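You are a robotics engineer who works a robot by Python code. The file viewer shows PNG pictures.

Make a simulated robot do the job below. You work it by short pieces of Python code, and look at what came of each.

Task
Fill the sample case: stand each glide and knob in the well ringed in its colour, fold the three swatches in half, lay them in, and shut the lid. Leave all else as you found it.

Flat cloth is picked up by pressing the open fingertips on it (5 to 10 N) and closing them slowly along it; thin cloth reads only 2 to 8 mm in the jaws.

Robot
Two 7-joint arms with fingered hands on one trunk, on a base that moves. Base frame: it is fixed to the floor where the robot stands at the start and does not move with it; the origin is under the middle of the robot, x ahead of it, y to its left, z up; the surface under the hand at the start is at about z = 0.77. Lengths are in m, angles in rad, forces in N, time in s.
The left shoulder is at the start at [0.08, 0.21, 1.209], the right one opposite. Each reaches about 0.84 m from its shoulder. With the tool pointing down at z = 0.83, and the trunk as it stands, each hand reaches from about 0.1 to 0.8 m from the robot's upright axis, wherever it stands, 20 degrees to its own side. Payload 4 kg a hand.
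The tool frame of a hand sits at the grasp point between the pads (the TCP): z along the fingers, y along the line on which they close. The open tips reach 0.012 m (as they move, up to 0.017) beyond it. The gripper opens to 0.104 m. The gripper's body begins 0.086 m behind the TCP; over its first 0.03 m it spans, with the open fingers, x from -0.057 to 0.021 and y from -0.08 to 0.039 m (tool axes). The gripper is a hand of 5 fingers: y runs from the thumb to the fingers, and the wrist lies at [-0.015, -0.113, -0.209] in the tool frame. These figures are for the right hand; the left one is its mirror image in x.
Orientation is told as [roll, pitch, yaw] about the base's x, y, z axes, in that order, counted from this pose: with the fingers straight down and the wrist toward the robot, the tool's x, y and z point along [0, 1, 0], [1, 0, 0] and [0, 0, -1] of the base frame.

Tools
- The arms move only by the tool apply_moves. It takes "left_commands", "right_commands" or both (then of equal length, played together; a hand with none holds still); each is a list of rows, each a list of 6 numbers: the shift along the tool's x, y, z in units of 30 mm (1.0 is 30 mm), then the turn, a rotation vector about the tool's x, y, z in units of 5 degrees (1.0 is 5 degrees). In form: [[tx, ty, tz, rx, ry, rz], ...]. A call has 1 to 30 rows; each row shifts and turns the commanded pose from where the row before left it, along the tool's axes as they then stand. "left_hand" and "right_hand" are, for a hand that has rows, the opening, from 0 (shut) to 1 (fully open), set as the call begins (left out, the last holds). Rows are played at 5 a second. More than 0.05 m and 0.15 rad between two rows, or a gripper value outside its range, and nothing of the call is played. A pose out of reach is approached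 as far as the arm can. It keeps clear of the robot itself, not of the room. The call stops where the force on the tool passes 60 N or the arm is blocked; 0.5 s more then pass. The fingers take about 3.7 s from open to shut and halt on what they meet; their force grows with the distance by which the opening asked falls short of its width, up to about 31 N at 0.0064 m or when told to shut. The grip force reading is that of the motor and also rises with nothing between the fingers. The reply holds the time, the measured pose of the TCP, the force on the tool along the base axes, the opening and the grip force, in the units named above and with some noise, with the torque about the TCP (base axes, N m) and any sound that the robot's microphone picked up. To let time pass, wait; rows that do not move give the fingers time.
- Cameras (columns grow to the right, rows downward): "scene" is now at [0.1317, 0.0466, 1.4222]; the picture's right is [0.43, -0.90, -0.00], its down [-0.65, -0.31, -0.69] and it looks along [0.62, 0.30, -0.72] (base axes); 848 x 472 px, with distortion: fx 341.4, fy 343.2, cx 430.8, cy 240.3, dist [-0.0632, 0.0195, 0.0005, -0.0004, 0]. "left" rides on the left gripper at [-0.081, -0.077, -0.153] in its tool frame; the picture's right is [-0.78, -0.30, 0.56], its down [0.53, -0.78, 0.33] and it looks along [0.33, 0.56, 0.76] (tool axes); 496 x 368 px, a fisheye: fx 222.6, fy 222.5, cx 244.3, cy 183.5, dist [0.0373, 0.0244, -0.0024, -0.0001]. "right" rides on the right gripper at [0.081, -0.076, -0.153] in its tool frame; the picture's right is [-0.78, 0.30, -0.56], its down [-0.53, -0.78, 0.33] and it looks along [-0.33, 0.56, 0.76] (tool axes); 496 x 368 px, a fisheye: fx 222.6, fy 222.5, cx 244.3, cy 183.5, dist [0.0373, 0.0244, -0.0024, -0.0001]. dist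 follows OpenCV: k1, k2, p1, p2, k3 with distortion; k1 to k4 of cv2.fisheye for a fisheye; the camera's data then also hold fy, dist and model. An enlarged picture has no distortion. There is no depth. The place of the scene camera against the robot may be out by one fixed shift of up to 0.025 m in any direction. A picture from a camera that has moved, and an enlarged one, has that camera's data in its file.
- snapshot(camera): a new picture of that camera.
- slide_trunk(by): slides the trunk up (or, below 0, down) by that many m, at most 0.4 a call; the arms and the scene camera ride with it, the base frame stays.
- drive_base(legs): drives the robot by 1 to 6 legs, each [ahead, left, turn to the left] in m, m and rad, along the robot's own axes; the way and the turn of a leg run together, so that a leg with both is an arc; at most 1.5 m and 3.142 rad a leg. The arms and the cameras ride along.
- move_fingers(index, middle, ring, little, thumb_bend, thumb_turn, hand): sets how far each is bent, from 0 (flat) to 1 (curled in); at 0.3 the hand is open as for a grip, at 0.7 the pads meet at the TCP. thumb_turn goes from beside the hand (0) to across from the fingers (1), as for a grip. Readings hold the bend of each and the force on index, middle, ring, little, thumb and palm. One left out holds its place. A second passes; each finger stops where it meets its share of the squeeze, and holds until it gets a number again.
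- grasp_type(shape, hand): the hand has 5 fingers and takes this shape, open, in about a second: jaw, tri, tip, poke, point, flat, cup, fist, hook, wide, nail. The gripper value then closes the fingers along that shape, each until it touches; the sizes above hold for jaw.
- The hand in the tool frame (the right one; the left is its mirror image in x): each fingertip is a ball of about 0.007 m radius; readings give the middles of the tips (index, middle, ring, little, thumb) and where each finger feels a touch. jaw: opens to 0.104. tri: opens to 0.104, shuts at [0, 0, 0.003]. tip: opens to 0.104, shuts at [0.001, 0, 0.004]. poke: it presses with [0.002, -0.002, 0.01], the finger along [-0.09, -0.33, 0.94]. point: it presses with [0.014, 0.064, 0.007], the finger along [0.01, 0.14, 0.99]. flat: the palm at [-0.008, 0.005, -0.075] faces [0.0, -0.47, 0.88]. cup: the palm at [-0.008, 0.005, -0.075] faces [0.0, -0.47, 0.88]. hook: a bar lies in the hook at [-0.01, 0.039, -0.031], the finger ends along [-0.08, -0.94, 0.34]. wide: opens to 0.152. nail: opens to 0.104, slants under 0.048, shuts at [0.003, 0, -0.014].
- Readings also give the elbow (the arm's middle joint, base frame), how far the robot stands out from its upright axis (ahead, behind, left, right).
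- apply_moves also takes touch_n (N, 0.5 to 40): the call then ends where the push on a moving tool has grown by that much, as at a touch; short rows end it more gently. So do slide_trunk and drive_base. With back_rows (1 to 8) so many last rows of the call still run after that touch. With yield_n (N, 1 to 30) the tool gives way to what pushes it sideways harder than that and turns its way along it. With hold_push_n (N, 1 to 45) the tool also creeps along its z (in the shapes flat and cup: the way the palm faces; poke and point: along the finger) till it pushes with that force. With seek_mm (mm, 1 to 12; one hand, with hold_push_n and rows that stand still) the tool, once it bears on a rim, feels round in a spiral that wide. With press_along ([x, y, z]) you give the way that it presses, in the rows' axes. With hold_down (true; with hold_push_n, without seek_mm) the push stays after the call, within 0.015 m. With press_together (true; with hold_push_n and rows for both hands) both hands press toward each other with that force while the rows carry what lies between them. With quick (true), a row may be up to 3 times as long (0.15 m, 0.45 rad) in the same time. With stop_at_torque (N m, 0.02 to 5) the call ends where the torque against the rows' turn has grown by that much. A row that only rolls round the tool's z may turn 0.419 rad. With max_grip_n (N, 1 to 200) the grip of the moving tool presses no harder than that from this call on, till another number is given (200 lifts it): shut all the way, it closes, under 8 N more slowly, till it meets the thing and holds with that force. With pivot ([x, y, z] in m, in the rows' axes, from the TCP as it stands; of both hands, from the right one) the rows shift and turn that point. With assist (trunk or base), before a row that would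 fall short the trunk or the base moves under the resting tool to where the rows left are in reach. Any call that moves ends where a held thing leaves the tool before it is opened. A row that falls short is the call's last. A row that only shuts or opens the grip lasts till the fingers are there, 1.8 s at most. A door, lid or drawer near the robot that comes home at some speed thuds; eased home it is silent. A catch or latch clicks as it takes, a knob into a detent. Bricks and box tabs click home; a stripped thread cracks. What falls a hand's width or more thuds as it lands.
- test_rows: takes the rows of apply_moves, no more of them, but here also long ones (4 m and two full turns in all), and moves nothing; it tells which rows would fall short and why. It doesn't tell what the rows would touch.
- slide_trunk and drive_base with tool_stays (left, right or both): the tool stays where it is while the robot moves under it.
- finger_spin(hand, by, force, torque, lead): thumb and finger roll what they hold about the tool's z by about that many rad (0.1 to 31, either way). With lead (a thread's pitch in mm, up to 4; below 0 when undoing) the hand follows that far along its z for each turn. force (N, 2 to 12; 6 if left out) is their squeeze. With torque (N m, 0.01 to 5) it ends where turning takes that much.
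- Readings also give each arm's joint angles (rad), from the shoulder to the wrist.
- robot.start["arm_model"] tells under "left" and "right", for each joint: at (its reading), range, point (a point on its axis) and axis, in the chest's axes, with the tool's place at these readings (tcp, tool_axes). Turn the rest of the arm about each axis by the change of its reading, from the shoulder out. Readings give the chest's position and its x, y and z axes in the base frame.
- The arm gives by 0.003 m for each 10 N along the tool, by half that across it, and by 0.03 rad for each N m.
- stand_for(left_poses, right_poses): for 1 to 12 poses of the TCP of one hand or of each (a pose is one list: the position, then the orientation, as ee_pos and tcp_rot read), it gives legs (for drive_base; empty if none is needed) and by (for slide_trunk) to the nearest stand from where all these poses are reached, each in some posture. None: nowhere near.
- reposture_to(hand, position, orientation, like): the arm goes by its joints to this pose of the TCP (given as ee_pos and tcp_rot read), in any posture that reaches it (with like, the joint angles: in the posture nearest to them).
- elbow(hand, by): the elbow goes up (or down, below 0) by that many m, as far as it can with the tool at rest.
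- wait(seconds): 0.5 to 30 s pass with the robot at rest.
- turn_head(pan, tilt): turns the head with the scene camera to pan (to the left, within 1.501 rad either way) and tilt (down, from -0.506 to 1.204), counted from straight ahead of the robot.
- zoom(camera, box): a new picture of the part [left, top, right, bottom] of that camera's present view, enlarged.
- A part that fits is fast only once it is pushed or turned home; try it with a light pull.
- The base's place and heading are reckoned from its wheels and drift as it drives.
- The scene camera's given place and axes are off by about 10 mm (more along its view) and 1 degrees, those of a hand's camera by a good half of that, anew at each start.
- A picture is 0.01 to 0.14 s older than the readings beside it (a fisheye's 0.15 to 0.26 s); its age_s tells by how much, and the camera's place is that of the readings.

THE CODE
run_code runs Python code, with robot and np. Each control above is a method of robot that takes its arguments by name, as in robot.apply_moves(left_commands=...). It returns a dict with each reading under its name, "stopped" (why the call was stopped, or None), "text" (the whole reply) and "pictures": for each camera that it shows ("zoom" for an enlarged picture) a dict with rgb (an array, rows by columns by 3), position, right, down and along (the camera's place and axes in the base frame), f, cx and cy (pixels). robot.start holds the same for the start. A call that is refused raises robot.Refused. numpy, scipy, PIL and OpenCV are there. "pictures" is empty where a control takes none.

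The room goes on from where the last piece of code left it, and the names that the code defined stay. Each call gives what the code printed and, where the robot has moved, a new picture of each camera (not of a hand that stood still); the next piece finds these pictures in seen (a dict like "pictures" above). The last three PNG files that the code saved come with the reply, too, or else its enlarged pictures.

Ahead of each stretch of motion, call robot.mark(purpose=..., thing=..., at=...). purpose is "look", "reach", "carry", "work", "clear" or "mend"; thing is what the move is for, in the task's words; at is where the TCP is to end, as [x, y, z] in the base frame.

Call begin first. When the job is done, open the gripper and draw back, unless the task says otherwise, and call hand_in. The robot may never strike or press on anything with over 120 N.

Request:
begin()

```text
The code runs in /workdir/runs/start0.
clock: 0.0
left_ee_pos: [0.3623, 0.2878, 1.1172]
left_tcp_rot: [0.0, 0.002, 0.0]
left_wrist_force: [0.0, 0.0, 0.0]
left_ft_torque: [0.0, 0.0, 0.0]
left_width: 0.1037
left_grip_force: 0.0
left_shape: jaw
left_bend: [0.3, 0.3, 0.3, 0.3, 0.3, 0.97]
left_finger forces: [0.1, 0.1, 0.0, 0.0, 0.0, 0.0]
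left_fingertips: [[-0.0053, 0.0575, 0.0029], [0.0113, 0.0592, 0.0052], [0.027, 0.0599, 0.0004], [0.0428, 0.0569, -0.019], [-0.0002, -0.0592, 0.0019]]
left_joint angles: [-0.571, 1.641, 0.983, 2.246, -1.311, -2.016, -1.487]
left_elbow: [0.324, 0.034, 1.219]
right_ee_pos: [0.5602, -0.0939, 1.0961]
right_tcp_rot: [-0.002, 0.002, 0.0]
right_wrist_force: [0.0, 0.0, 0.0]
right_ft_torque: [0.0, 0.0, 0.0]
right_width: 0.1037
right_grip_force: 0.0
right_shape: jaw
right_bend: [0.3, 0.3, 0.3, 0.3, 0.3, 0.97]
right_finger forces: [0.1, 0.1, 0.0, 0.0, 0.0, 0.0]
right_fingertips: [[0.0061, 0.0583, 0.0027], [-0.0112, 0.0592, 0.0039], [-0.0275, 0.059, -0.0001], [-0.0427, 0.0577, -0.0187], [-0.0002, -0.059, 0.0015]]
right_joint angles: [0.438, 1.454, -1.082, 1.597, 0.878, -1.705, 0.916]
right_elbow: [0.341, -0.352, 1.164]
trunk travel left (down, up): [-0.584, 0.256]
robot x, y, heading: [0.0019, -0.0008, 0.002]
stands out: [0.64, 0.27, 0.35, 0.43]
chest position: [0.0034, -0.0004, 1.2087]
chest axes: [[1.0, 0.0, -0.0028], [0.0, 1.0, 0.0003], [0.0028, -0.0003, 1.0]]
head pan, tilt: [0.449, 0.801]
at 0 s; pictures: scene, right, left
```

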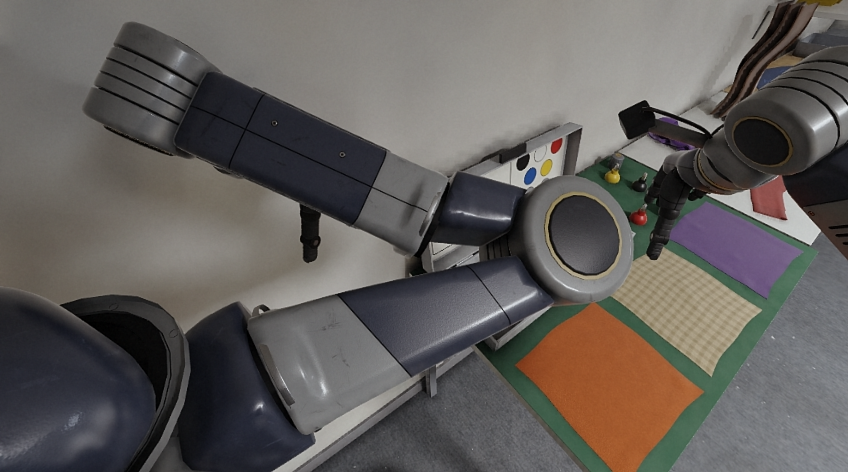

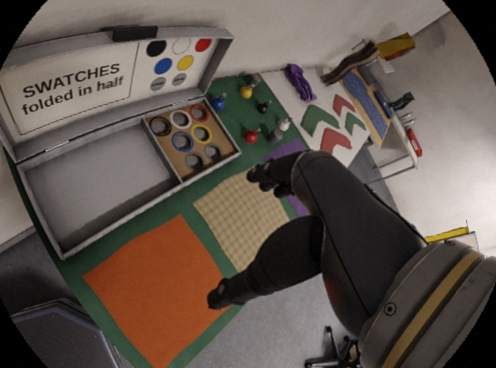

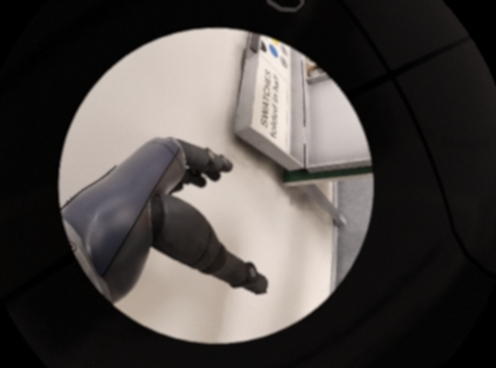

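```python
import json
s=robot.start
for k,v in s.items():
    if k=='pictures':
        for c,p in v.items():
            print(c,{kk:(vv.shape if kk=='rgb' else vv) for kk,vv in p.items()})
    else: print(k,':',v)
print([m for m in dir(robot) if not m.startswith('_')])
z=robot.zoom(camera='right',box=[120,60,320,210])
print({kk:(vv.shape if kk=='rgb' else vv) for kk,vv in z['pictures']['zoom'].items()})
z=robot.zoom(camera='scene',box=[490,110,710,250])
z=robot.zoom(camera='right',box=[0,10,260,200])
```

```text
stopped : None
text : clock: 0.0
left_ee_pos: [0.3623, 0.2878, 1.1172]
left_tcp_rot: [0.0, 0.002, 0.0]
left_wrist_force: [0.0, 0.0, 0.0]
left_ft_torque: [0.0, 0.0, 0.0]
left_width: 0.1037
left_grip_force: 0.0
left_shape: jaw
left_bend: [0.3, 0.3, 0.3, 0.3, 0.3, 0.97]
left_finger forces: [0.1, 0.1, 0.0, 0.0, 0.0, 0.0]
left_fingertips: [[-0.0053, 0.0575, 0.0029], [0.0113, 0.0592, 0.0052], [0.027, 0.0599, 0.0004], [0.0428, 0.0569, -0.019], [-0.0002, -0.0592, 0.0019]]
left_joint angles: [-0.571, 1.641, 0.983, 2.246, -1.311, -2.016, -1.487]
left_elbow: [0.324, 0.034, 1.219]
right_ee_pos: [0.5602, -0.0939, 1.0961]
right_tcp_rot: [-0.002, 0.002, 0.0]
right_wrist_force: [0.0, 0.0, 0.0]
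right_ft_torque: [0.0, 0.0, 0.0]
right_width: 0.1037
right_grip_force: 0.0
right_shape: jaw
right_bend: [0.3, 0.3, 0.3, 0.3, 0.3, 0.97]
right_finger forces: [0.1, 0.1, 0.0, 0.0, 0.0, 0.0]
right_fingertips: [[0.0061, 0.0583, 0.0027], [-0.0112, 0.0592, 0.0039], [-0.0275, 0.059, -0.0001], [-0.0427, 0.0577, -0.0187], [-0.0002, -0.059, 0.0015]]
right_joint angles: [0.438, 1.454, -1.082, 1.597, 0.878, -1.705, 0.916]
right_elbow: [0.341, -0.352, 1.164]
trunk travel left (down, up): [-0.584, 0.256]
robot x, y, heading: [0.0019, -0.0008, 0.002]
stands out: [0.64, 0.27, 0.35, 0.43]
chest position: [0.0034, -0.0004, 1.2087]
chest axes: [[1.0, 0.0, -0.0028], [0.0, 1.0, 0.0003], [0.0028, -0.0003, 1.0]]
head pan, tilt: [0.449, 0.801]
clock : 0.0
left_ee_pos : [0.3623, 0.2878, 1.1172]
left_tcp_rot : [0.0, 0.002, 0.0]
left_wrist_force : [0.0, 0.0, 0.0]
left_ft_torque : [0.0, 0.0, 0.0]
left_width : 0.1037
left_grip_force : 0.0
left_shape : jaw
left_bend : [0.3, 0.3, 0.3, 0.3, 0.3, 0.97]
left_finger forces : [0.1, 0.1, 0.0, 0.0, 0.0, 0.0]
left_fingertips : [[-0.0053, 0.0575, 0.0029], [0.0113, 0.0592, 0.0052], [0.027, 0.0599, 0.0004], [0.0428, 0.0569, -0.019], [-0.0002, -0.0592, 0.0019]]
left_joint angles : [-0.571, 1.641, 0.983, 2.246, -1.311, -2.016, -1.487]
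left_elbow : [0.324, 0.034, 1.219]
right_ee_pos : [0.5602, -0.0939, 1.0961]
right_tcp_rot : [-0.002, 0.002, 0.0]
right_wrist_force : [0.0, 0.0, 0.0]
right_ft_torque : [0.0, 0.0, 0.0]
right_width : 0.1037
right_grip_force : 0.0
right_shape : jaw
right_bend : [0.3, 0.3, 0.3, 0.3, 0.3, 0.97]
right_finger forces : [0.1, 0.1, 0.0, 0.0, 0.0, 0.0]
right_fingertips : [[0.0061, 0.0583, 0.0027], [-0.0112, 0.0592, 0.0039], [-0.0275, 0.059, -0.0001], [-0.0427, 0.0577, -0.0187], [-0.0002, -0.059, 0.0015]]
right_joint angles : [0.438, 1.454, -1.082, 1.597, 0.878, -1.705, 0.916]
right_elbow : [0.341, -0.352, 1.164]
trunk travel left (down, up) : [-0.584, 0.256]
robot x, y, heading : [0.0019, -0.0008, 0.002]
stands out : [0.64, 0.27, 0.35, 0.43]
chest position : [0.0034, -0.0004, 1.2087]
chest axes : [[1.0, 0.0, -0.0028], [0.0, 1.0, 0.0003], [0.0028, -0.0003, 1.0]]
head pan, tilt : [0.449, 0.801]
scene {'position': array([0.1317, 0.0466, 1.4222]), 'right': array([ 0.4344, -0.9007, -0.0015]), 'down': array([-0.6491, -0.3118, -0.6939]), 'along': array([ 0.6245,  0.3024, -0.7201]), 'f': 341.4, 'cx': 430.8, 'cy': 240.3, 'fy': 343.2, 'dist': array([-0.0632,  0.0195,  0.0005, -0.0004,  0.    ]), 'model': 'radial', 'age_s': 0.036, 'rgb': (472, 848, 3)}
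right {'position': array([ 0.4833, -0.0105,  1.2491]), 'right': array([ 0.2975, -0.7752,  0.5573]), 'down': array([-0.7772, -0.5357, -0.3302]), 'along': array([ 0.5545, -0.335 , -0.7618]), 'f': 222.6, 'cx': 244.3, 'cy': 183.5, 'fy': 222.5, 'dist': array([ 0.0373,  0.0244, -0.0024, -0.0001]), 'model': 'fisheye', 'age_s': 0.257, 'rgb': (368, 496, 3)}
left {'position': array([0.2865, 0.2059, 1.2701]), 'right': array([-0.2956, -0.7766, -0.5562]), 'down': array([-0.7784,  0.5334, -0.3311]), 'along': array([ 0.5538,  0.3351, -0.7622]), 'f': 222.6, 'cx': 244.3, 'cy': 183.5, 'fy': 222.5, 'dist': array([ 0.0373,  0.0244, -0.0024, -0.0001]), 'model': 'fisheye', 'age_s': 0.179, 'rgb': (368, 496, 3)}
arm_model : {'left': {'at': [-0.57037, 1.64096, 0.9821, 2.24589, -1.31057, -2.01586, -1.48685], 'range': [[-1.8675, 1.8675], [-1.15192, 2.16421], [-2.56563, 2.56563], [0.03491, 2.56563], [-2.86234, 2.86234], [-2.00713, 2.00713], [-3.00197, 3.00197]], 'point': [[0.0764, 0.2104, 0.0703], [0.0766, 0.2104, 0.0003], [0.1521, 0.1619, 0.0068], [0.3201, 0.0343, 0.0109], [0.2825, 0.1201, 0.0401], [0.2415, 0.3036, 0.1192], [0.2839, 0.3036, 0.0635]], 'axis': [[-0.0028, 0.0003, 1.0], [-0.54, -0.8417, -0.0013], [-0.8394, 0.5387, -0.0726], [-0.3512, -0.4356, 0.8288], [0.2008, -0.8996, -0.3877], [0.7933, -0.0829, 0.6032], [-0.6052, 0.0004, 0.7961]], 'slides': [False, False, False, False, False, False, False], 'tcp': [0.3559, 0.2885, -0.0895], 'tool_axes': [[-0.0005, 1.0, -0.0009], [1.0, 0.0005, 0.0043], [0.0043, -0.0009, -1.0]]}, 'right': {'at': [0.43895, 1.45316, -1.0828, 1.59715, 0.8779, -1.70484, 0.91647], 'range': [[-1.8675, 1.8675], [-1.15192, 2.16421], [-2.56563, 2.56563], [0.03491, 2.56563], [-2.86234, 2.86234], [-2.00713, 2.00713], [-3.00197, 3.00197]], 'point': [[0.0764, -0.2096, 0.0704], [0.0766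, -0.2096, 0.0004], [0.1575, -0.2476, -0.0099], [0.3379, -0.3518, -0.0433], [0.3581, -0.2682, 0.0038], [0.4397, -0.1076, 0.0996], [0.482, -0.1078, 0.0438]], 'axis': [[0.0028, -0.0003, -1.0], [-0.425, -0.9052, -0.0009], [0.8993, -0.4221, -0.1146], [-0.108, -0.4682, 0.877], [0.4001, 0.7871, 0.4695], [0.6313, -0.608, 0.4815], [0.605, -0.0023, -0.7962]], 'slides': [False, False, False, False, False, False, False], 'tcp': [0.554, -0.0932, -0.1092], 'tool_axes': [[0.0008, 1.0, -0.0023], [1.0, -0.0008, 0.004], [0.004, -0.0023, -1.0]]}}
['Refused', 'start']
{'position': array([ 0.4833, -0.0105,  1.2491]), 'right': array([ 0.2975, -0.7752,  0.5573]), 'down': array([-0.7772, -0.5357, -0.3302]), 'along': array([ 0.5545, -0.335 , -0.7618]), 'f': 464.2, 'cx': 315.8, 'cy': 374.2, 'age_s': 0.257, 'rgb': (496, 496, 3)}
at 0 s; pictures: 002_zoom.png, 003_zoom.png, 004_zoom.png
```

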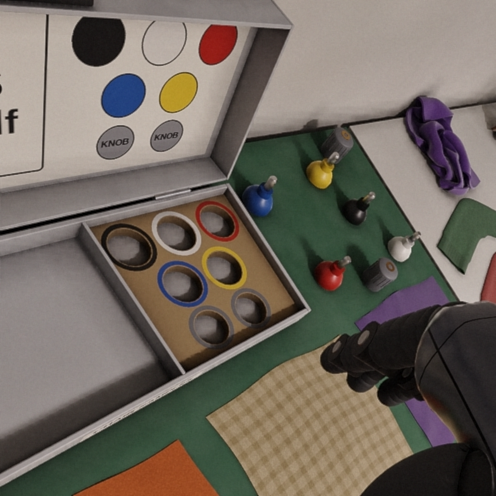

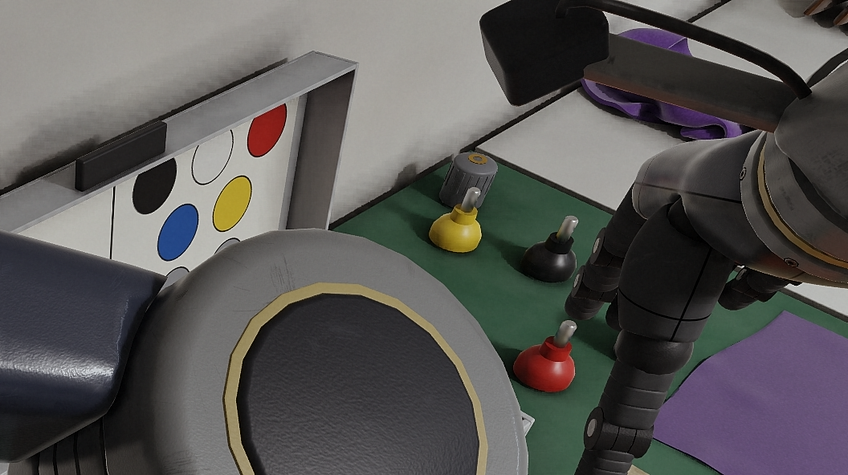

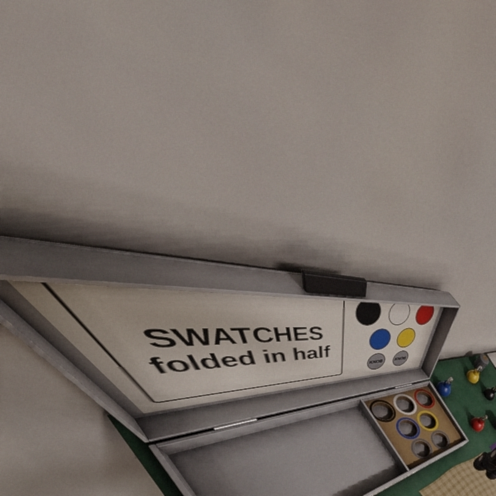

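```python
lib = r'''
import numpy as np, cv2
from PIL import Image, ImageDraw
from scipy.spatial.transform import Rotation as Rot
def camR(p): return np.array([p['right'],p['down'],p['along']],float)
def project(p,P):
    P=np.atleast_2d(np.asarray(P,float)); X=(P-np.asarray(p['position']))@camR(p).T
    f=p['f']; fy=p.get('fy',f); m=p.get('model')
    if m=='fisheye':
        r=np.hypot(X[:,0],X[:,1]); th=np.arctan2(r,X[:,2]); k=p['dist']
        td=th*(1+k[0]*th**2+k[1]*th**4+k[2]*th**6+k[3]*th**8)
        s=td/np.maximum(r,1e-9); u=X[:,0]*s; v=X[:,1]*s
        bad=th>1.5
    else:
        z=np.where(X[:,2]>1e-3,X[:,2],np.nan)
        u=X[:,0]/z; v=X[:,1]/z; bad=~(X[:,2]>1e-3)
        if m=='radial':
            k1,k2,p1,p2,k3=p['dist']; r2=u*u+v*v; bad|=r2>4
            g=1+k1*r2+k2*r2**2+k3*r2**3
            u,v=u*g+2*p1*u*v+p2*(r2+2*u*u), v*g+p1*(r2+2*v*v)+2*p2*u*v
    o=np.stack([u*f+p['cx'],v*fy+p['cy']],1); o[bad]=-1e4
    return o
def rays(p,uv):
    uv=np.atleast_2d(np.asarray(uv,float)); f=p['f']; fy=p.get('fy',f); m=p.get('model')
    u=(uv[:,0]-p['cx'])/f; v=(uv[:,1]-p['cy'])/fy
    if m=='fisheye':
        td=np.hypot(u,v); th=td.copy(); k=p['dist']
        for i in range(30):
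            F=th*(1+k[0]*th**2+k[1]*th**4+k[2]*th**6+k[3]*th**8)-td
            D=1+3*k[0]*th**2+5*k[1]*th**4+7*k[2]*th**6+9*k[3]*th**8
            th-=F/D
        s=np.sin(th)/np.maximum(td,1e-9); d=np.stack([u*s,v*s,np.cos(th)],1)
    else:
        if m=='radial':
            k1,k2,p1,p2,k3=p['dist']; x=u.copy(); y=v.copy()
            for i in range(50):
                r2=x*x+y*y; g=1+k1*r2+k2*r2**2+k3*r2**3
                x,y=(u-2*p1*x*y-p2*(r2+2*x*x))/g,(v-p1*(r2+2*y*y)-2*p2*x*y)/g
            u,v=x,y
        d=np.stack([u,v,np.ones_like(u)],1)
    d=d@camR(p); return d/np.linalg.norm(d,axis=1,keepdims=True)
def onz(p,uv,z):
    d=rays(p,uv); o=np.asarray(p['position']); t=(z-o[2])/d[:,2]
    return o+d*t[:,None]
def tri(obs):
    A=np.zeros((3,3)); b=np.zeros(3); L=[]
    for p,uv in obs:
        d=rays(p,uv)[0]; o=np.asarray(p['position']); M=np.eye(3)-np.outer(d,d); A+=M; b+=M@o; L.append((M,o))
    X=np.linalg.solve(A,b); return X,[float(np.linalg.norm(M@(X-o))) for M,o in L]
def ortho(p,z,x0,x1,y0,y1,res=0.001,grid=0.05,name=None,gain=1.0):
    # picture: up = +x, left = +y
    xs=np.arange(x1,x0,-res); ys=np.arange(y1,y0,-res)
    X,Y=np.meshgrid(xs,ys,indexing='ij'); P=np.stack([X.ravel(),Y.ravel(),np.full(X.size,z)],1)
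    uv=project(p,P).astype(np.float32); uv=np.nan_to_num(uv,nan=-1e4)
    im=cv2.remap(np.ascontiguousarray(p['rgb']),uv[:,0].reshape(X.shape),uv[:,1].reshape(X.shape),cv2.INTER_CUBIC)
    im=np.clip(im.astype(float)*gain,0,255).astype(np.uint8)
    I=Image.fromarray(im)
    if grid:
        I=I.convert('RGBA'); ov=Image.new('RGBA',I.size,(0,0,0,0)); D=ImageDraw.Draw(ov)
        for gx in np.arange(np.ceil(x0/grid)*grid,x1,grid):
            r=(x1-gx)/res; D.line([(0,r),(I.size[0],r)],fill=(0,255,255,70)); D.text((2,r),'%.2f'%gx,fill=(255,255,0,255))
        for gy in np.arange(np.ceil(y0/grid)*grid,y1,grid):
            c=(y1-gy)/res; D.line([(c,0),(c,I.size[1])],fill=(0,255,255,70)); D.text((c+2,2),'%.2f'%gy,fill=(255,255,0,255))
        I=Image.alpha_composite(I,ov).convert('RGB')
    if name: I.save(name)
    return I
'''
open('lib.py','w').write(lib); exec(lib)
P0=robot.start['pictures']
ortho(P0['right'],0.77,0.2,1.2,-0.7,0.5,res=0.00125,name='o_right.png')
ortho(P0['scene'],0.77,0.2,1.2,-0.7,0.5,res=0.00125,name='o_scene.png')
```

```text
at 0 s; pictures: o_right.png, o_scene.png
```

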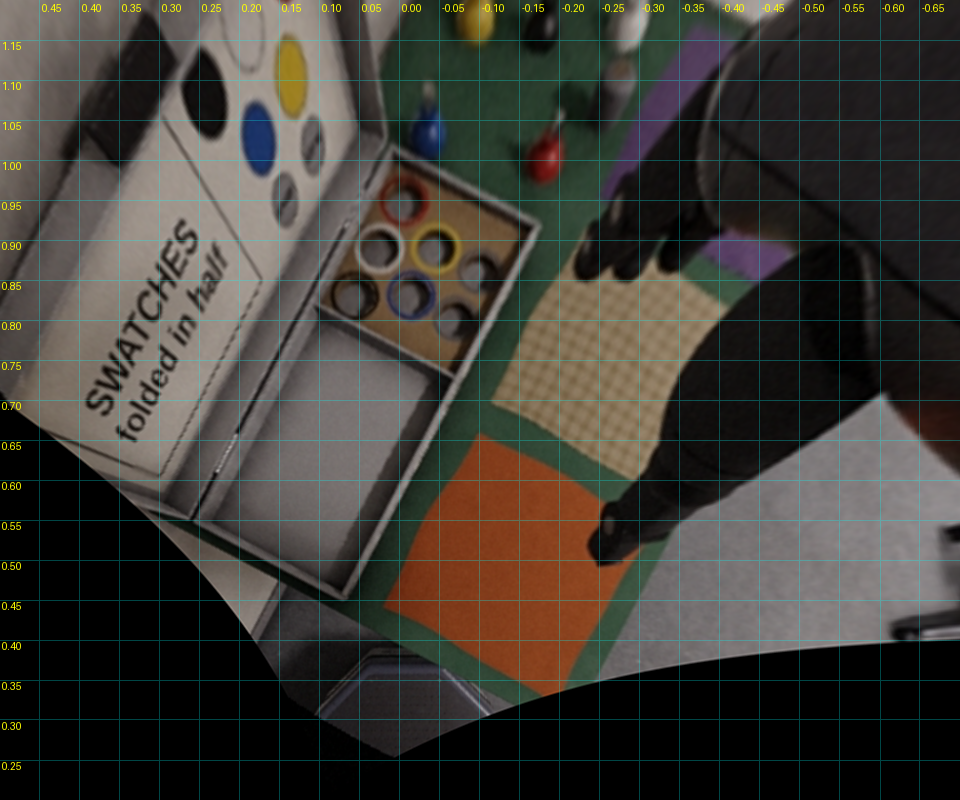

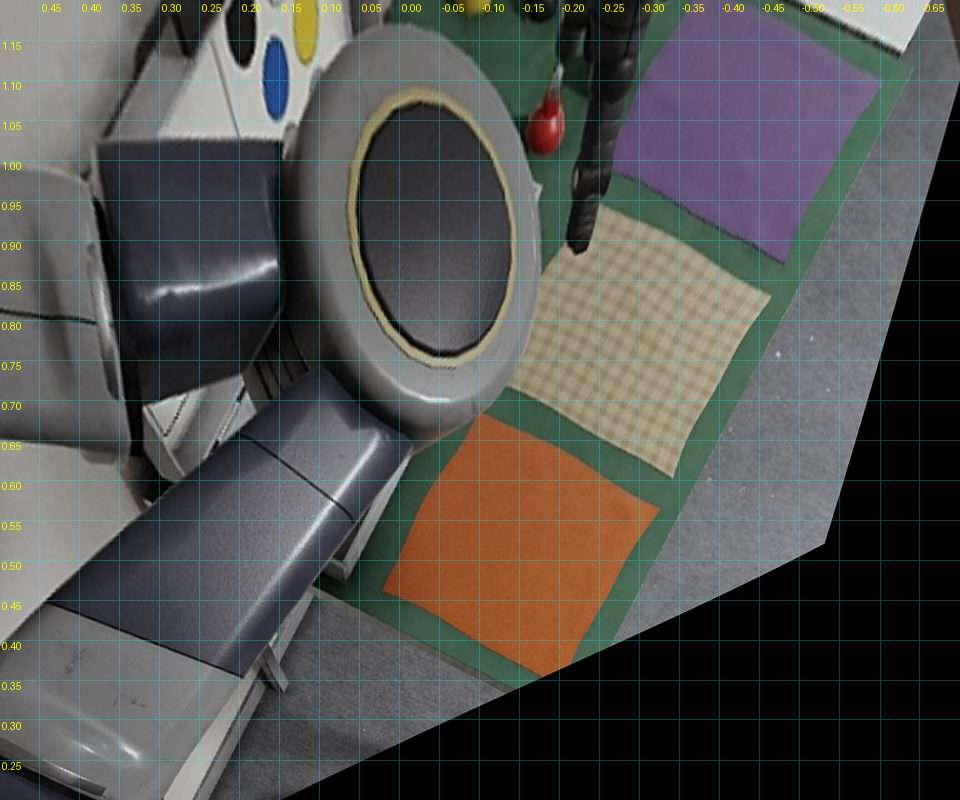

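```python
robot.mark(purpose='look',thing='floor in front of the table',at=[0.5602,-0.0939,1.0961])
r=robot.turn_head(pan=-0.85,tilt=0.85)
print(r['text'])
S1=robot.snapshot(camera='scene')['pictures']['scene']
ortho(S1,0.0,-0.8,2.2,-2.2,0.8,res=0.003,grid=0.2,name='o_floor.png')
ortho(P0['right'],0.0,-0.8,2.2,-2.2,0.8,res=0.003,grid=0.2,name='o_floor2.png')
```

```text
clock: 1.9
left_ee_pos: [0.3622, 0.2878, 1.1174]
left_tcp_rot: [0.0, 0.002, 0.0]
left_wrist_force: [0.3, 0.1, 0.1]
left_ft_torque: [-0.07, 0.09, 0.01]
left_width: 0.1037
left_grip_force: 0.1
left_shape: jaw
left_bend: [0.3, 0.3, 0.3, 0.3, 0.3, 0.97]
left_finger forces: [0.0, 0.0, 0.0, 0.0, 0.0, 0.0]
left_fingertips: [[-0.0053, 0.0575, 0.0029], [0.0113, 0.0592, 0.0052], [0.027, 0.0599, 0.0004], [0.0428, 0.0569, -0.019], [-0.0002, -0.0592, 0.0019]]
left_joint angles: [-0.571, 1.641, 0.981, 2.244, -1.312, -2.016, -1.487]
left_elbow: [0.324, 0.034, 1.219]
right_ee_pos: [0.5601, -0.0938, 1.0964]
right_tcp_rot: [-0.002, 0.003, 0.0]
right_wrist_force: [0.0, 0.0, -0.1]
right_ft_torque: [0.04, -0.02, -0.07]
right_width: 0.1037
right_grip_force: 0.0
right_shape: jaw
right_bend: [0.3, 0.3, 0.3, 0.3, 0.3, 0.97]
right_finger forces: [0.0, 0.1, 0.0, 0.0, 0.1, 0.0]
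right_fingertips: [[0.0061, 0.0583, 0.0027], [-0.0112, 0.0592, 0.0039], [-0.0275, 0.059, -0.0001], [-0.0427, 0.0577, -0.0187], [-0.0002, -0.059, 0.0015]]
right_joint angles: [0.438, 1.454, -1.082, 1.595, 0.88, -1.705, 0.916]
right_elbow: [0.341, -0.352, 1.164]
trunk travel left (down, up): [-0.584, 0.256]
robot x, y, heading: [0.0019, -0.0008, 0.002]
stands out: [0.64, 0.27, 0.35, 0.43]
chest position: [0.0034, -0.0004, 1.2087]
chest axes: [[1.0, 0.0, -0.0028], [0.0, 1.0, 0.0004], [0.0028, -0.0004, 1.0]]
head pan, tilt: [-0.852, 0.85]
at 2 s; pictures: scene, o_floor.png, o_floor2.png
```

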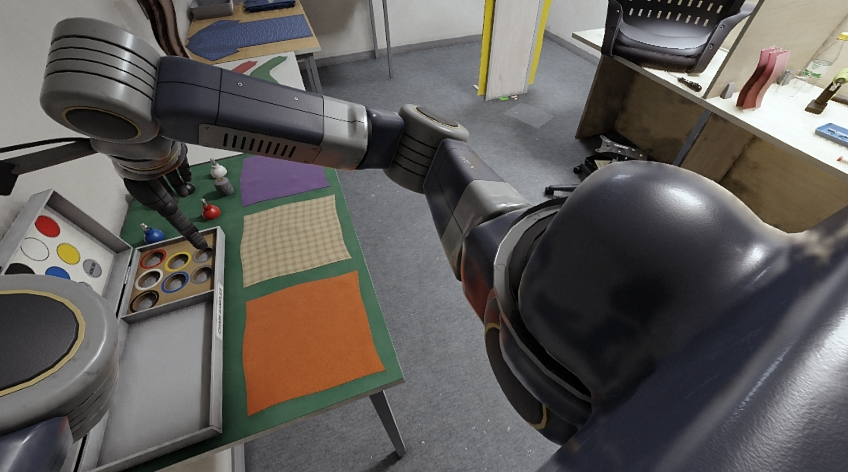

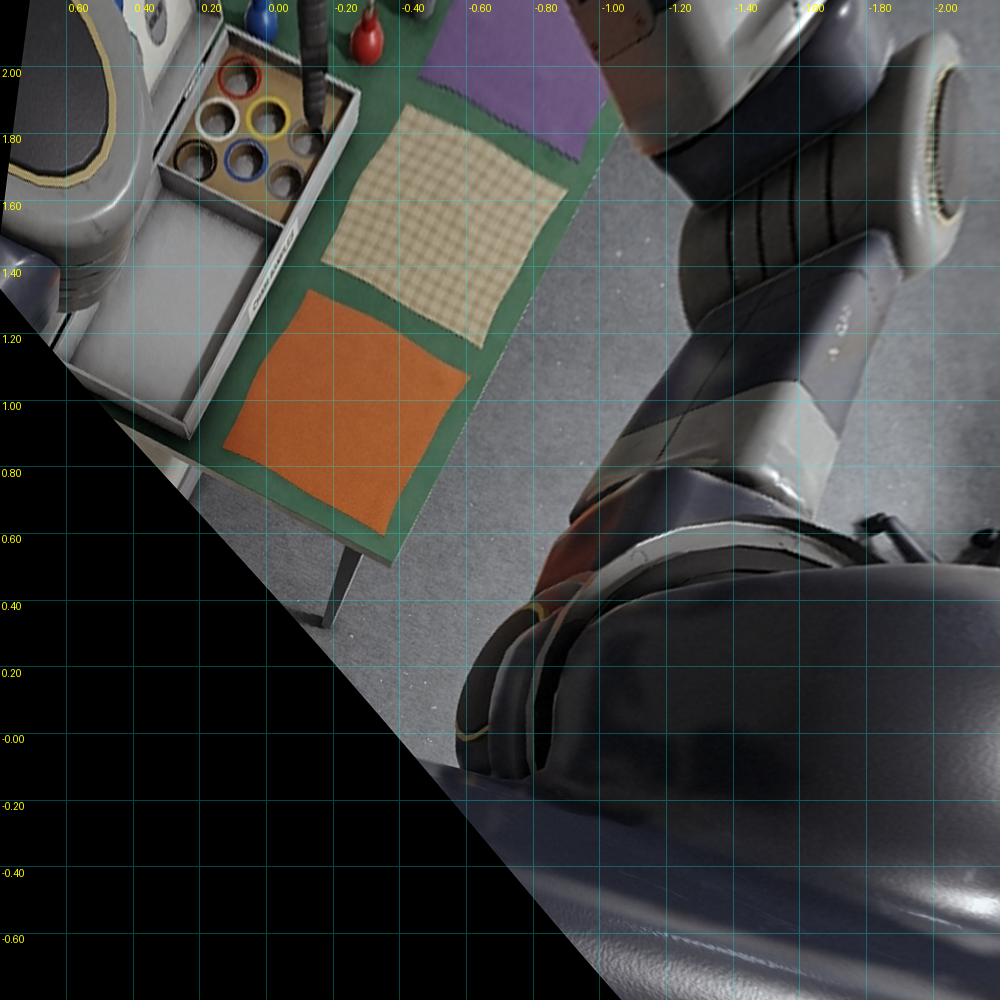

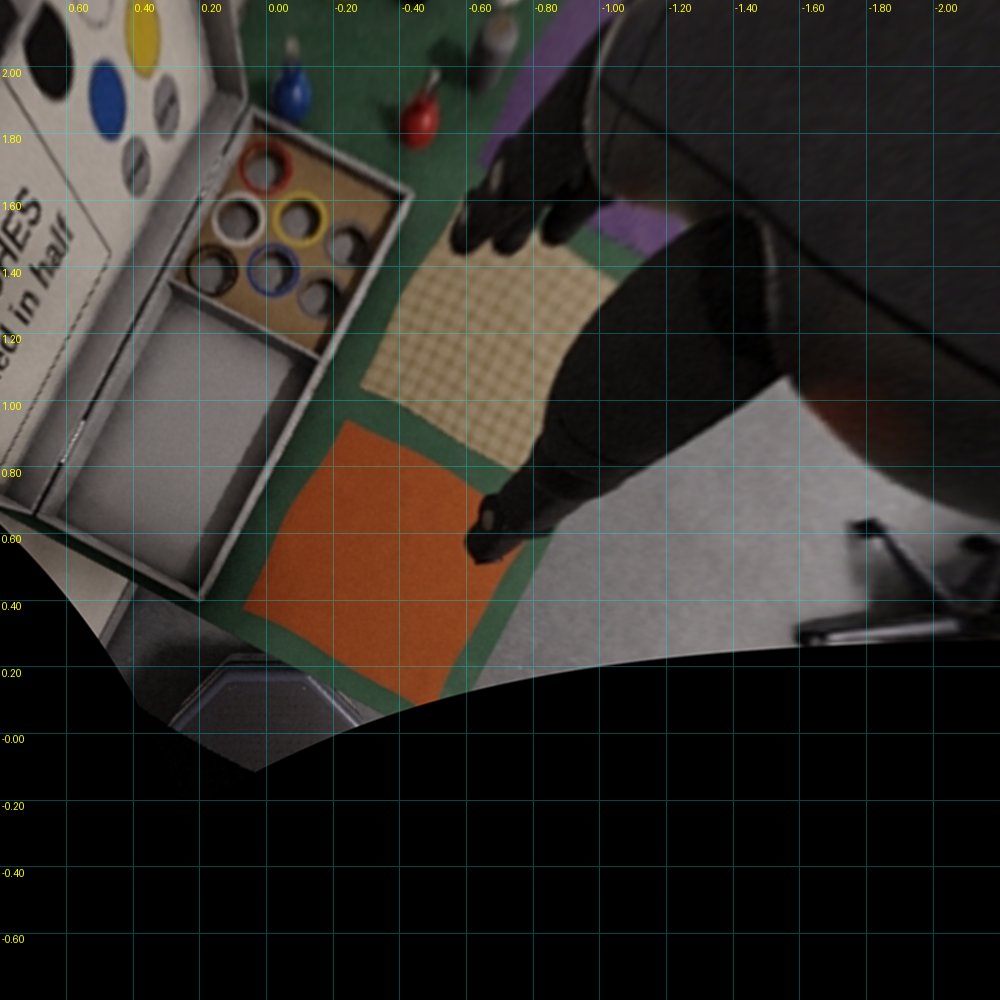

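```python
print({k:v for k,v in S1.items() if k!='rgb'})
ortho(S1,0.77,0.2,1.4,-0.8,0.4,res=0.00125,name='o_s1.png')
print('corner',onz(S1,[[404,379],[333,172],[130,466]],0.77),'leg',onz(S1,[[403,456]],0))
Z1=robot.zoom(camera='scene',box=[110,140,270,330])['pictures']['zoom']
Image.fromarray(Z1['rgb']).save('z1.png')
Z2=robot.zoom(camera='scene',box=[160,240,280,400])['pictures']['zoom']
Image.fromarray(Z2['rgb']).save('z2.png')
```

```text
{'position': array([ 0.1029, -0.0792,  1.4171]), 'right': array([-0.752 , -0.6591,  0.0019]), 'down': array([-0.497 ,  0.5652, -0.6585]), 'along': array([ 0.433 , -0.4961, -0.7526]), 'f': 341.4, 'cx': 430.8, 'cy': 240.3, 'fy': 343.2, 'dist': array([-0.0632,  0.0195,  0.0005, -0.0004,  0.    ]), 'model': 'radial', 'age_s': 0.039}
corner [[ 0.28645845 -0.21429067  0.77      ]
 [ 0.8840107  -0.51603251  0.77      ]
 [ 0.5234512   0.19044822  0.77      ]] leg [[ 0.31510753 -0.17328168  0.        ]]
at 2 s; pictures: o_s1.png, z1.png, z2.png
```

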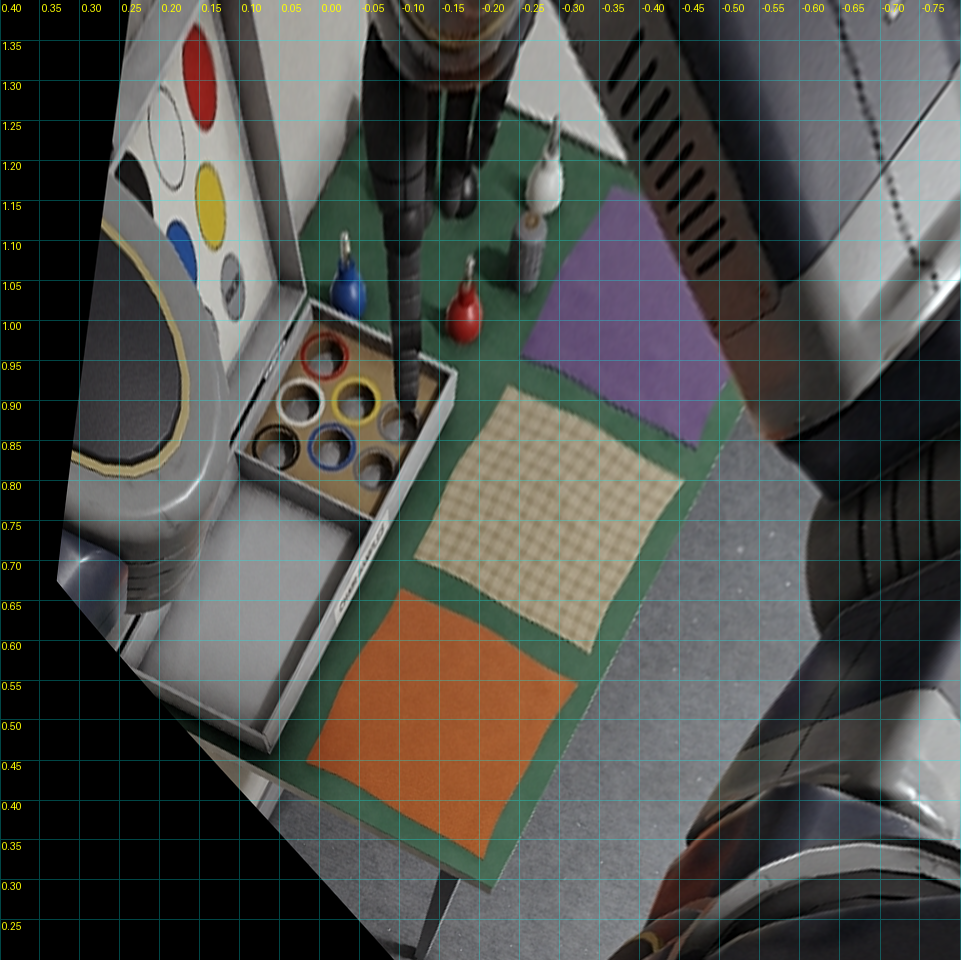

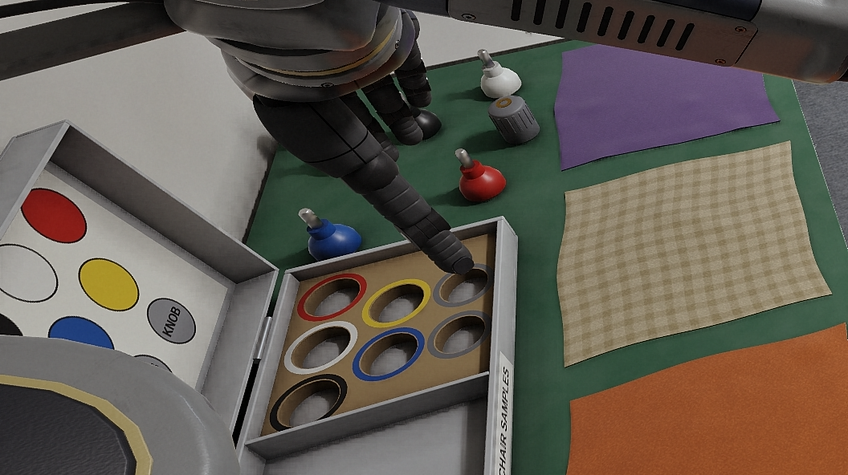

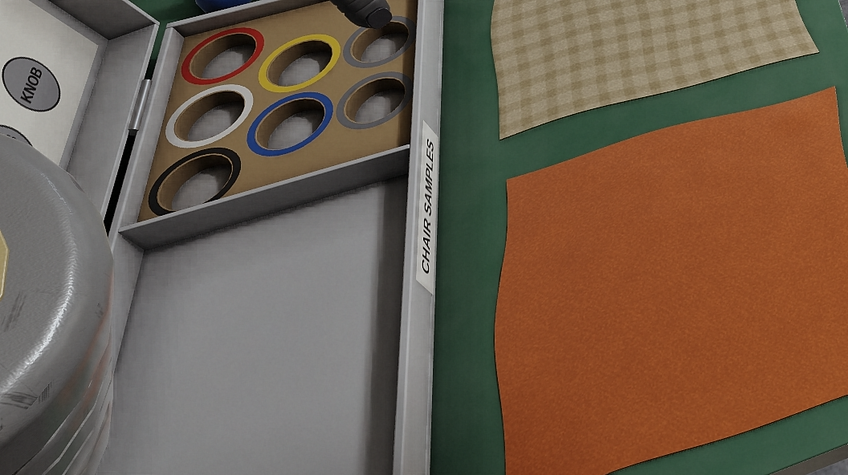

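```python
TH=np.radians(63.2); TO=np.array([0.286,-0.214,0])
RT=Rot.from_euler('z',TH).as_matrix()
def B(p): return np.asarray(p,float)@RT.T+TO      # table frame -> base
def T(p): return (np.asarray(p,float)-TO)@RT      # base -> table frame
def camT(p):
    q=dict(p); q['position']=T(p['position'])
    for k in('right','down','along'): q[k]=np.asarray(p[k])@RT
    return q
def baseT(r):
    x,y,h=r['robot x, y, heading']; p=T([x,y,0]); return np.array([p[0],p[1],h-TH])
def leg(a,b):
    d=np.array(b[:2])-np.array(a[:2]); th=b[2]-a[2]; ang=-(a[2]+th/2)
    k=1 if abs(th)<1e-6 else (th/2)/np.sin(th/2)
    c,s=np.cos(ang),np.sin(ang)
    return [float(k*(c*d[0]-s*d[1])),float(k*(s*d[0]+c*d[1])),float(th)]
a=baseT(r); w1=[-0.30,0.20,np.radians(-20)]; w2=[-0.30,-0.33,0]
legs=[leg(a,w1),leg(w1,w2)]; print(a,legs)
robot.mark(purpose='reach',thing='front of the table with the sample case',at=B([0.26,-0.42,1.096]).tolist())
r=robot.drive_base(legs=legs); print(r['stopped'],r['clock'],baseT(r))
r=robot.turn_head(pan=-0.1,tilt=1.0); print(r['text'])
```

```text
[ 0.06220499  0.34971072 -1.10104809] [[-0.17592759586184772, -0.3606978743872428, 0.7519822368615503], [0.09250245035569947, -0.5246074649723682, 0.3490658503988659]]
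None 7.3 [-0.32607406 -0.32525665 -0.02604809]
clock: 8.8
left_ee_pos: [0.3503, -0.1944, 1.1174]
left_tcp_rot: [0.0, 0.002, 1.075]
left_wrist_force: [0.0, 1.2, -0.4]
left_ft_torque: [-0.11, 0.16, -0.2]
left_width: 0.1037
left_grip_force: 0.1
left_shape: jaw
left_bend: [0.3, 0.3, 0.3, 0.3, 0.3, 0.97]
left_finger forces: [0.0, 0.0, 0.0, 0.0, 0.1, 0.1]
left_fingertips: [[-0.0053, 0.0575, 0.0029], [0.0113, 0.0592, 0.0052], [0.027, 0.0599, 0.0004], [0.0428, 0.0569, -0.019], [-0.0002, -0.0592, 0.0019]]
left_joint angles: [-0.571, 1.641, 0.981, 2.244, -1.312, -2.016, -1.487]
left_elbow: [0.555, -0.349, 1.219]
right_ee_pos: [0.7801, -0.2017, 1.0964]
right_tcp_rot: [-0.002, 0.004, 1.075]
right_wrist_force: [-1.1, -1.2, -1.8]
right_ft_torque: [0.45, -0.03, -0.01]
right_width: 0.1037
right_grip_force: 0.1
right_shape: jaw
right_bend: [0.3, 0.3, 0.3, 0.3, 0.3, 0.97]
right_finger forces: [0.0, 0.0, 0.1, 0.1, 0.0, 0.0]
right_fingertips: [[0.0061, 0.0583, 0.0027], [-0.0112, 0.0592, 0.0039], [-0.0275, 0.059, -0.0001], [-0.0427, 0.0577, -0.0187], [-0.0002, -0.059, 0.0015]]
right_joint angles: [0.438, 1.454, -1.082, 1.595, 0.88, -1.705, 0.916]
right_elbow: [0.903, -0.517, 1.164]
trunk travel left (down, up): [-0.584, 0.256]
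robot x, y, heading: [0.4295, -0.6518, 1.077]
stands out: [0.64, 0.27, 0.35, 0.43]
chest position: [0.4334, -0.6471, 1.2087]
chest axes: [[0.4753, 0.8798, -0.0028], [-0.8798, 0.4753, 0.0004], [0.0017, 0.0023, 1.0]]
head pan, tilt: [-0.099, 0.998]
at 9 s; pictures: scene, right, left
```

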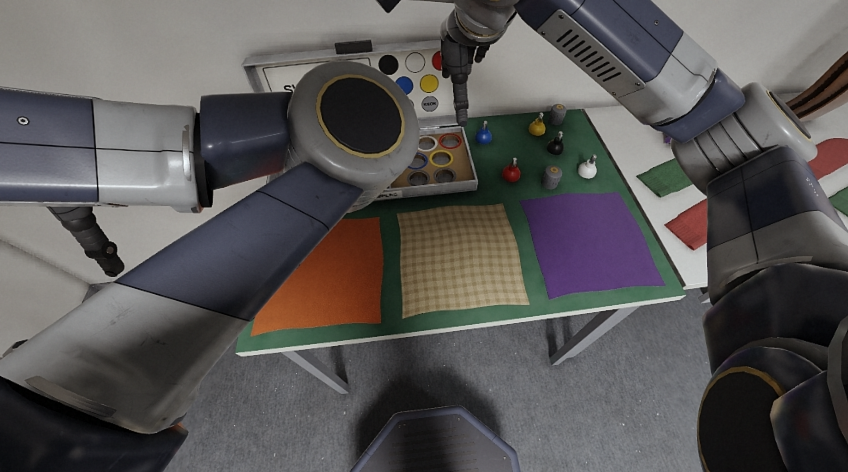

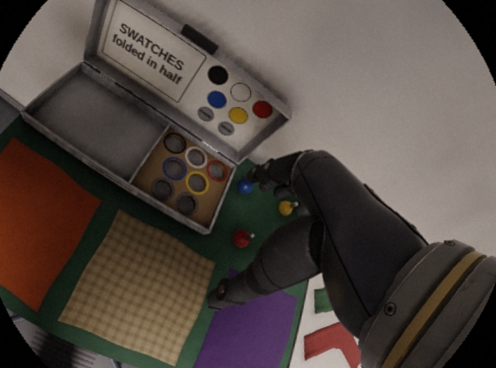

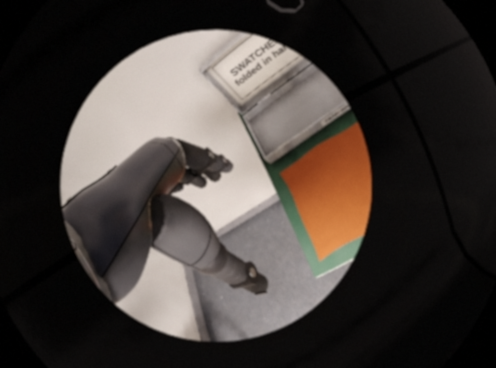

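```python
S2={k:camT(v) for k,v in seen.items()}
ortho(S2['scene'],0.77,-0.3,0.75,-1.1,0.15,res=0.00125,name='a.png')
ortho(S2['right'],0.77,-0.1,0.75,-1.1,0.15,res=0.00125,name='b.png',gain=1.4)
print(S2['scene']['position'])
print('legs',onz(S2['scene'],[[345,393],[555,362]],0))
print('edge',onz(S2['scene'],[[237,353],[684,295],[582,108]],0.77))
Z3=camT(robot.zoom(camera='scene',box=[400,80,620,210])['pictures']['zoom'])
Image.fromarray(Z3['rgb']).save('c.png')
Z3r=camT(robot.zoom(camera='right',box=[130,110,310,260])['pictures']['zoom'])
```

```text
[-0.19896178 -0.33935941  1.4025    ]
legs [[ 0.04599631 -0.03838902  0.        ]
 [ 0.05407431 -0.87576137  0.        ]]
edge [[ 0.0033558  -0.0029743   0.77      ]
 [ 0.00501465 -0.89026233  0.77      ]
 [ 0.61060027 -0.90070363  0.77      ]]
at 9 s; pictures: a.png, b.png, c.png
```

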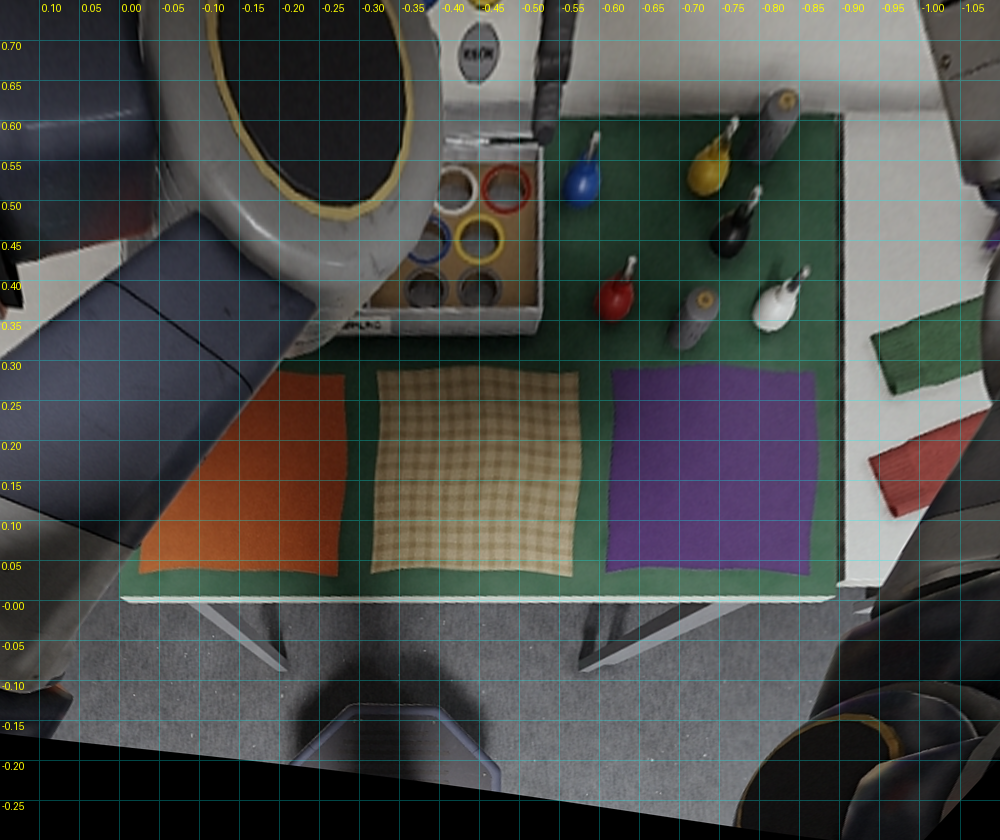

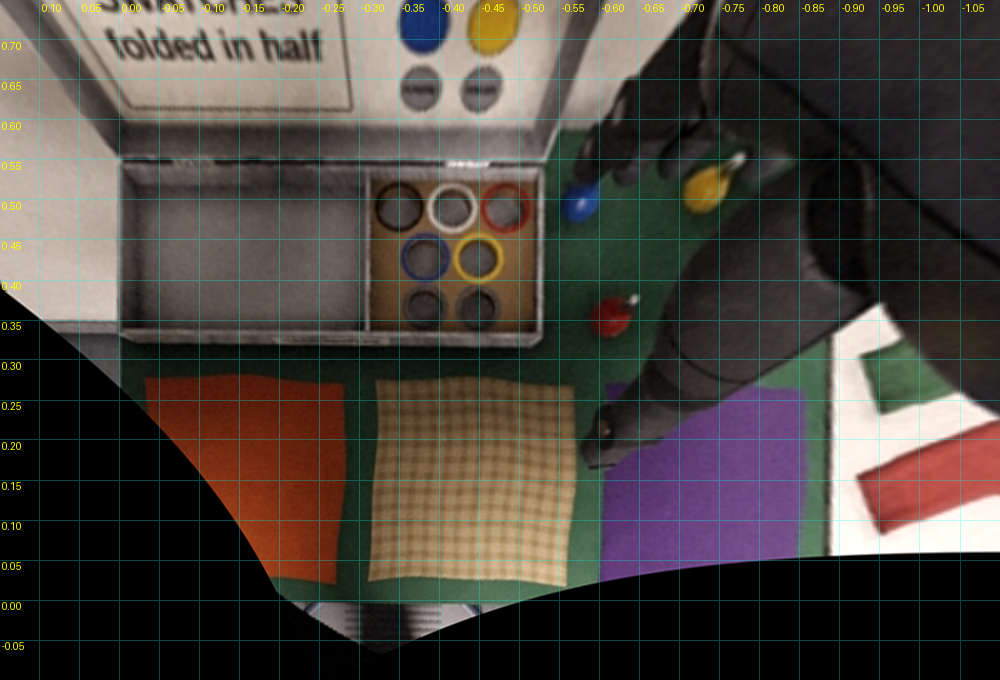

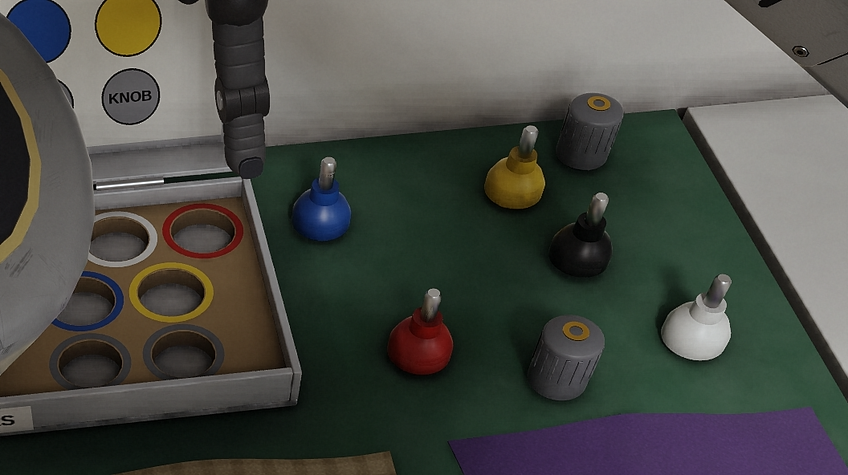

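```python
lib2=r'''
from scipy.optimize import least_squares
AM=robot.start['arm_model']
R0=np.array([[0,1,0],[1,0,0],[0,0,-1.]]).T
def Rtool(rpy): return Rot.from_euler('xyz',rpy).as_matrix()@R0
def rpy_of(R): return Rot.from_matrix(R@R0.T).as_euler('xyz')
def fk(h,q,pts=False):
    m=AM[h]; R=np.eye(3); t=np.zeros(3); P=[]
    for i in range(7):
        p=np.array(m['point'][i]); a=np.array(m['axis'][i]); a=a/np.linalg.norm(a)
        P.append(R@p+t)
        Ri=Rot.from_rotvec(a*(q[i]-m['at'][i])).as_matrix()
        t=R@(p-Ri@p)+t; R=R@Ri
    o=(R@np.array(m['tcp'])+t, R@np.array(m['tool_axes']).T)
    return o+(np.array(P),) if pts else o
def ik(h,p,R,q0,w=0.003):
    rg=np.array(AM[h]['range']); q0=np.clip(q0,rg[:,0]+.02,rg[:,1]-.02)
    def f(q):
        pp,RR=fk(h,q); return np.r_[pp-p,0.2*Rot.from_matrix(RR@R.T).as_rotvec(),w*(q-q0)]
    s=least_squares(f,q0,bounds=(rg[:,0]+.01,rg[:,1]-.01))
    return s.x,np.linalg.norm(s.fun[:6])
def poseT(r,h):
    return T(r[h+'_ee_pos']), RT.T@Rtool(r[h+'_tcp_rot'])
def Ry(yaw=0,pitch=0,roll=0): return Rtool(np.radians([roll,pitch,yaw]))   # in the table frame, degrees
'''
exec(lib2)
np.set_printoptions(precision=4,suppress=True,linewidth=160)
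qn=np.array([0.438,1.454,-1.082,1.595,0.88,-1.705,0.916])
print(fk('left',qn)[0],fk('right',qn)[0])
for stand in ([-0.17,-0.42],[-0.17,-0.48]):
  print(stand)
  for nm,p,yaw in [('knob',[0.555,-0.80,0.81],0),('knob',[0.555,-0.80,0.81],-15),('knob',[0.555,-0.80,0.81],30),('yellow',[0.51,-0.72,0.815],0),('white',[0.35,-0.8,0.815],0),('wblack',[0.48,-0.345,0.82],0),('wblack',[0.48,-0.345,0.82],25),('wblack',[0.48,-0.345,0.88],25),('wknob',[0.36,-0.38,0.82],0),('sw',[0.15,-0.80,0.78],0),('sw',[0.15,-0.21,0.78],0),('lay',[0.45,-0.22,0.80],0)]:
    q,e=ik('right',np.array(p)-[stand[0],stand[1],1.2087],Ry(yaw),qn)
    print(nm,yaw,q.round(2),round(e,4),fk('right',q,True)[2][3].round(2))
```

```text
[ 0.554   0.0935 -0.1091] [ 0.5541 -0.0929 -0.109 ]
[-0.17, -0.42]
knob 0 [ 0.39  1.2  -0.88  0.13  1.11 -0.68 -0.44] 0.0008 [ 0.33 -0.33 -0.12]
knob -15 [ 0.42  1.17 -1.09  0.29  0.9  -0.68  0.17] 0.0004 [ 0.32 -0.34 -0.12]
knob 30 [ 0.41  1.23 -0.67  0.04  1.3  -0.85 -1.21] 0.0262 [ 0.33 -0.33 -0.11]
yellow 0 [ 0.63  1.04 -1.23  0.82  0.84 -0.8   0.2 ] 0.0001 [ 0.27 -0.37 -0.16]
white 0 [ 1.35  0.95 -1.58  1.46  0.84 -0.86  0.18] 0.0001 [ 0.11 -0.45 -0.17]
wblack 0 [-0.23  1.15 -1.31  0.59  0.57 -0.96  1.04] 0.0001 [ 0.35 -0.17 -0.13]
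wblack 25 [-0.11  1.12 -1.25  0.65  0.8  -0.78  0.42] 0.0002 [ 0.34 -0.2  -0.14]
wblack 25 [-0.06  1.19 -1.23  0.78  0.81 -0.93  0.44] 0.0001 [ 0.35 -0.21 -0.12]
wknob 0 [ 0.12  0.97 -1.48  1.31  0.35 -1.29  1.3 ] 0.0001 [ 0.32 -0.26 -0.17]
sw 0 [ 1.86  1.36 -2.38  1.9   0.43 -0.36  0.82] 0.0003 [-0.02 -0.49 -0.05]
sw 0 [-0.6   0.92 -1.47  1.17  0.3  -1.57  1.84] 0.0001 [ 0.28 -0.09 -0.18]
lay 0 [-0.72  1.22 -1.29  0.04  0.67 -0.79  1.09] 0.0135 [ 0.3  -0.04 -0.11]
[-0.17, -0.48]
knob 0 [ 0.41  1.13 -1.05  0.39  0.99 -0.71 -0.1 ] 0.0003 [ 0.32 -0.33 -0.14]
knob -15 [ 0.4   1.14 -1.19  0.46  0.78 -0.74  0.43] 0.0002 [ 0.32 -0.33 -0.13]
knob 30 [ 0.32  1.23 -0.69  0.04  1.28 -0.84 -1.12] 0.0121 [ 0.34 -0.31 -0.11]
yellow 0 [ 0.55  1.04 -1.29  0.88  0.75 -0.83  0.41] 0.0001 [ 0.29 -0.36 -0.16]
white 0 [ 1.27  0.98 -1.69  1.56  0.7  -0.87  0.47] 0.0001 [ 0.13 -0.45 -0.16]
wblack 0 [-0.52  1.23 -1.27  0.2   0.66 -0.86  0.99] 0.0005 [ 0.33 -0.09 -0.1 ]
wblack 25 [-0.36  1.18 -1.19  0.37  0.84 -0.73  0.4 ] 0.0003 [ 0.34 -0.13 -0.12]
wblack 25 [-0.28  1.25 -1.2   0.54  0.82 -0.88  0.45] 0.0002 [ 0.35 -0.15 -0.1 ]
wknob 0 [-0.1   1.02 -1.43  1.13  0.38 -1.28  1.36] 0.0001 [ 0.33 -0.2  -0.16]
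sw 0 [ 1.86  1.24 -2.42  2.02  0.2  -0.56  0.96] 0.0003 [-0.02 -0.48 -0.08]
sw 0 [-0.84  1.02 -1.4   0.85  0.41 -1.46  1.82] 0.0001 [ 0.26 -0.03 -0.16]
lay 0 [-0.78  1.22 -1.31  0.04  0.64 -0.73  1.19] 0.0438 [ 0.29 -0.03 -0.11]
at 9 s; pictures: none, as the robot has not moved
```

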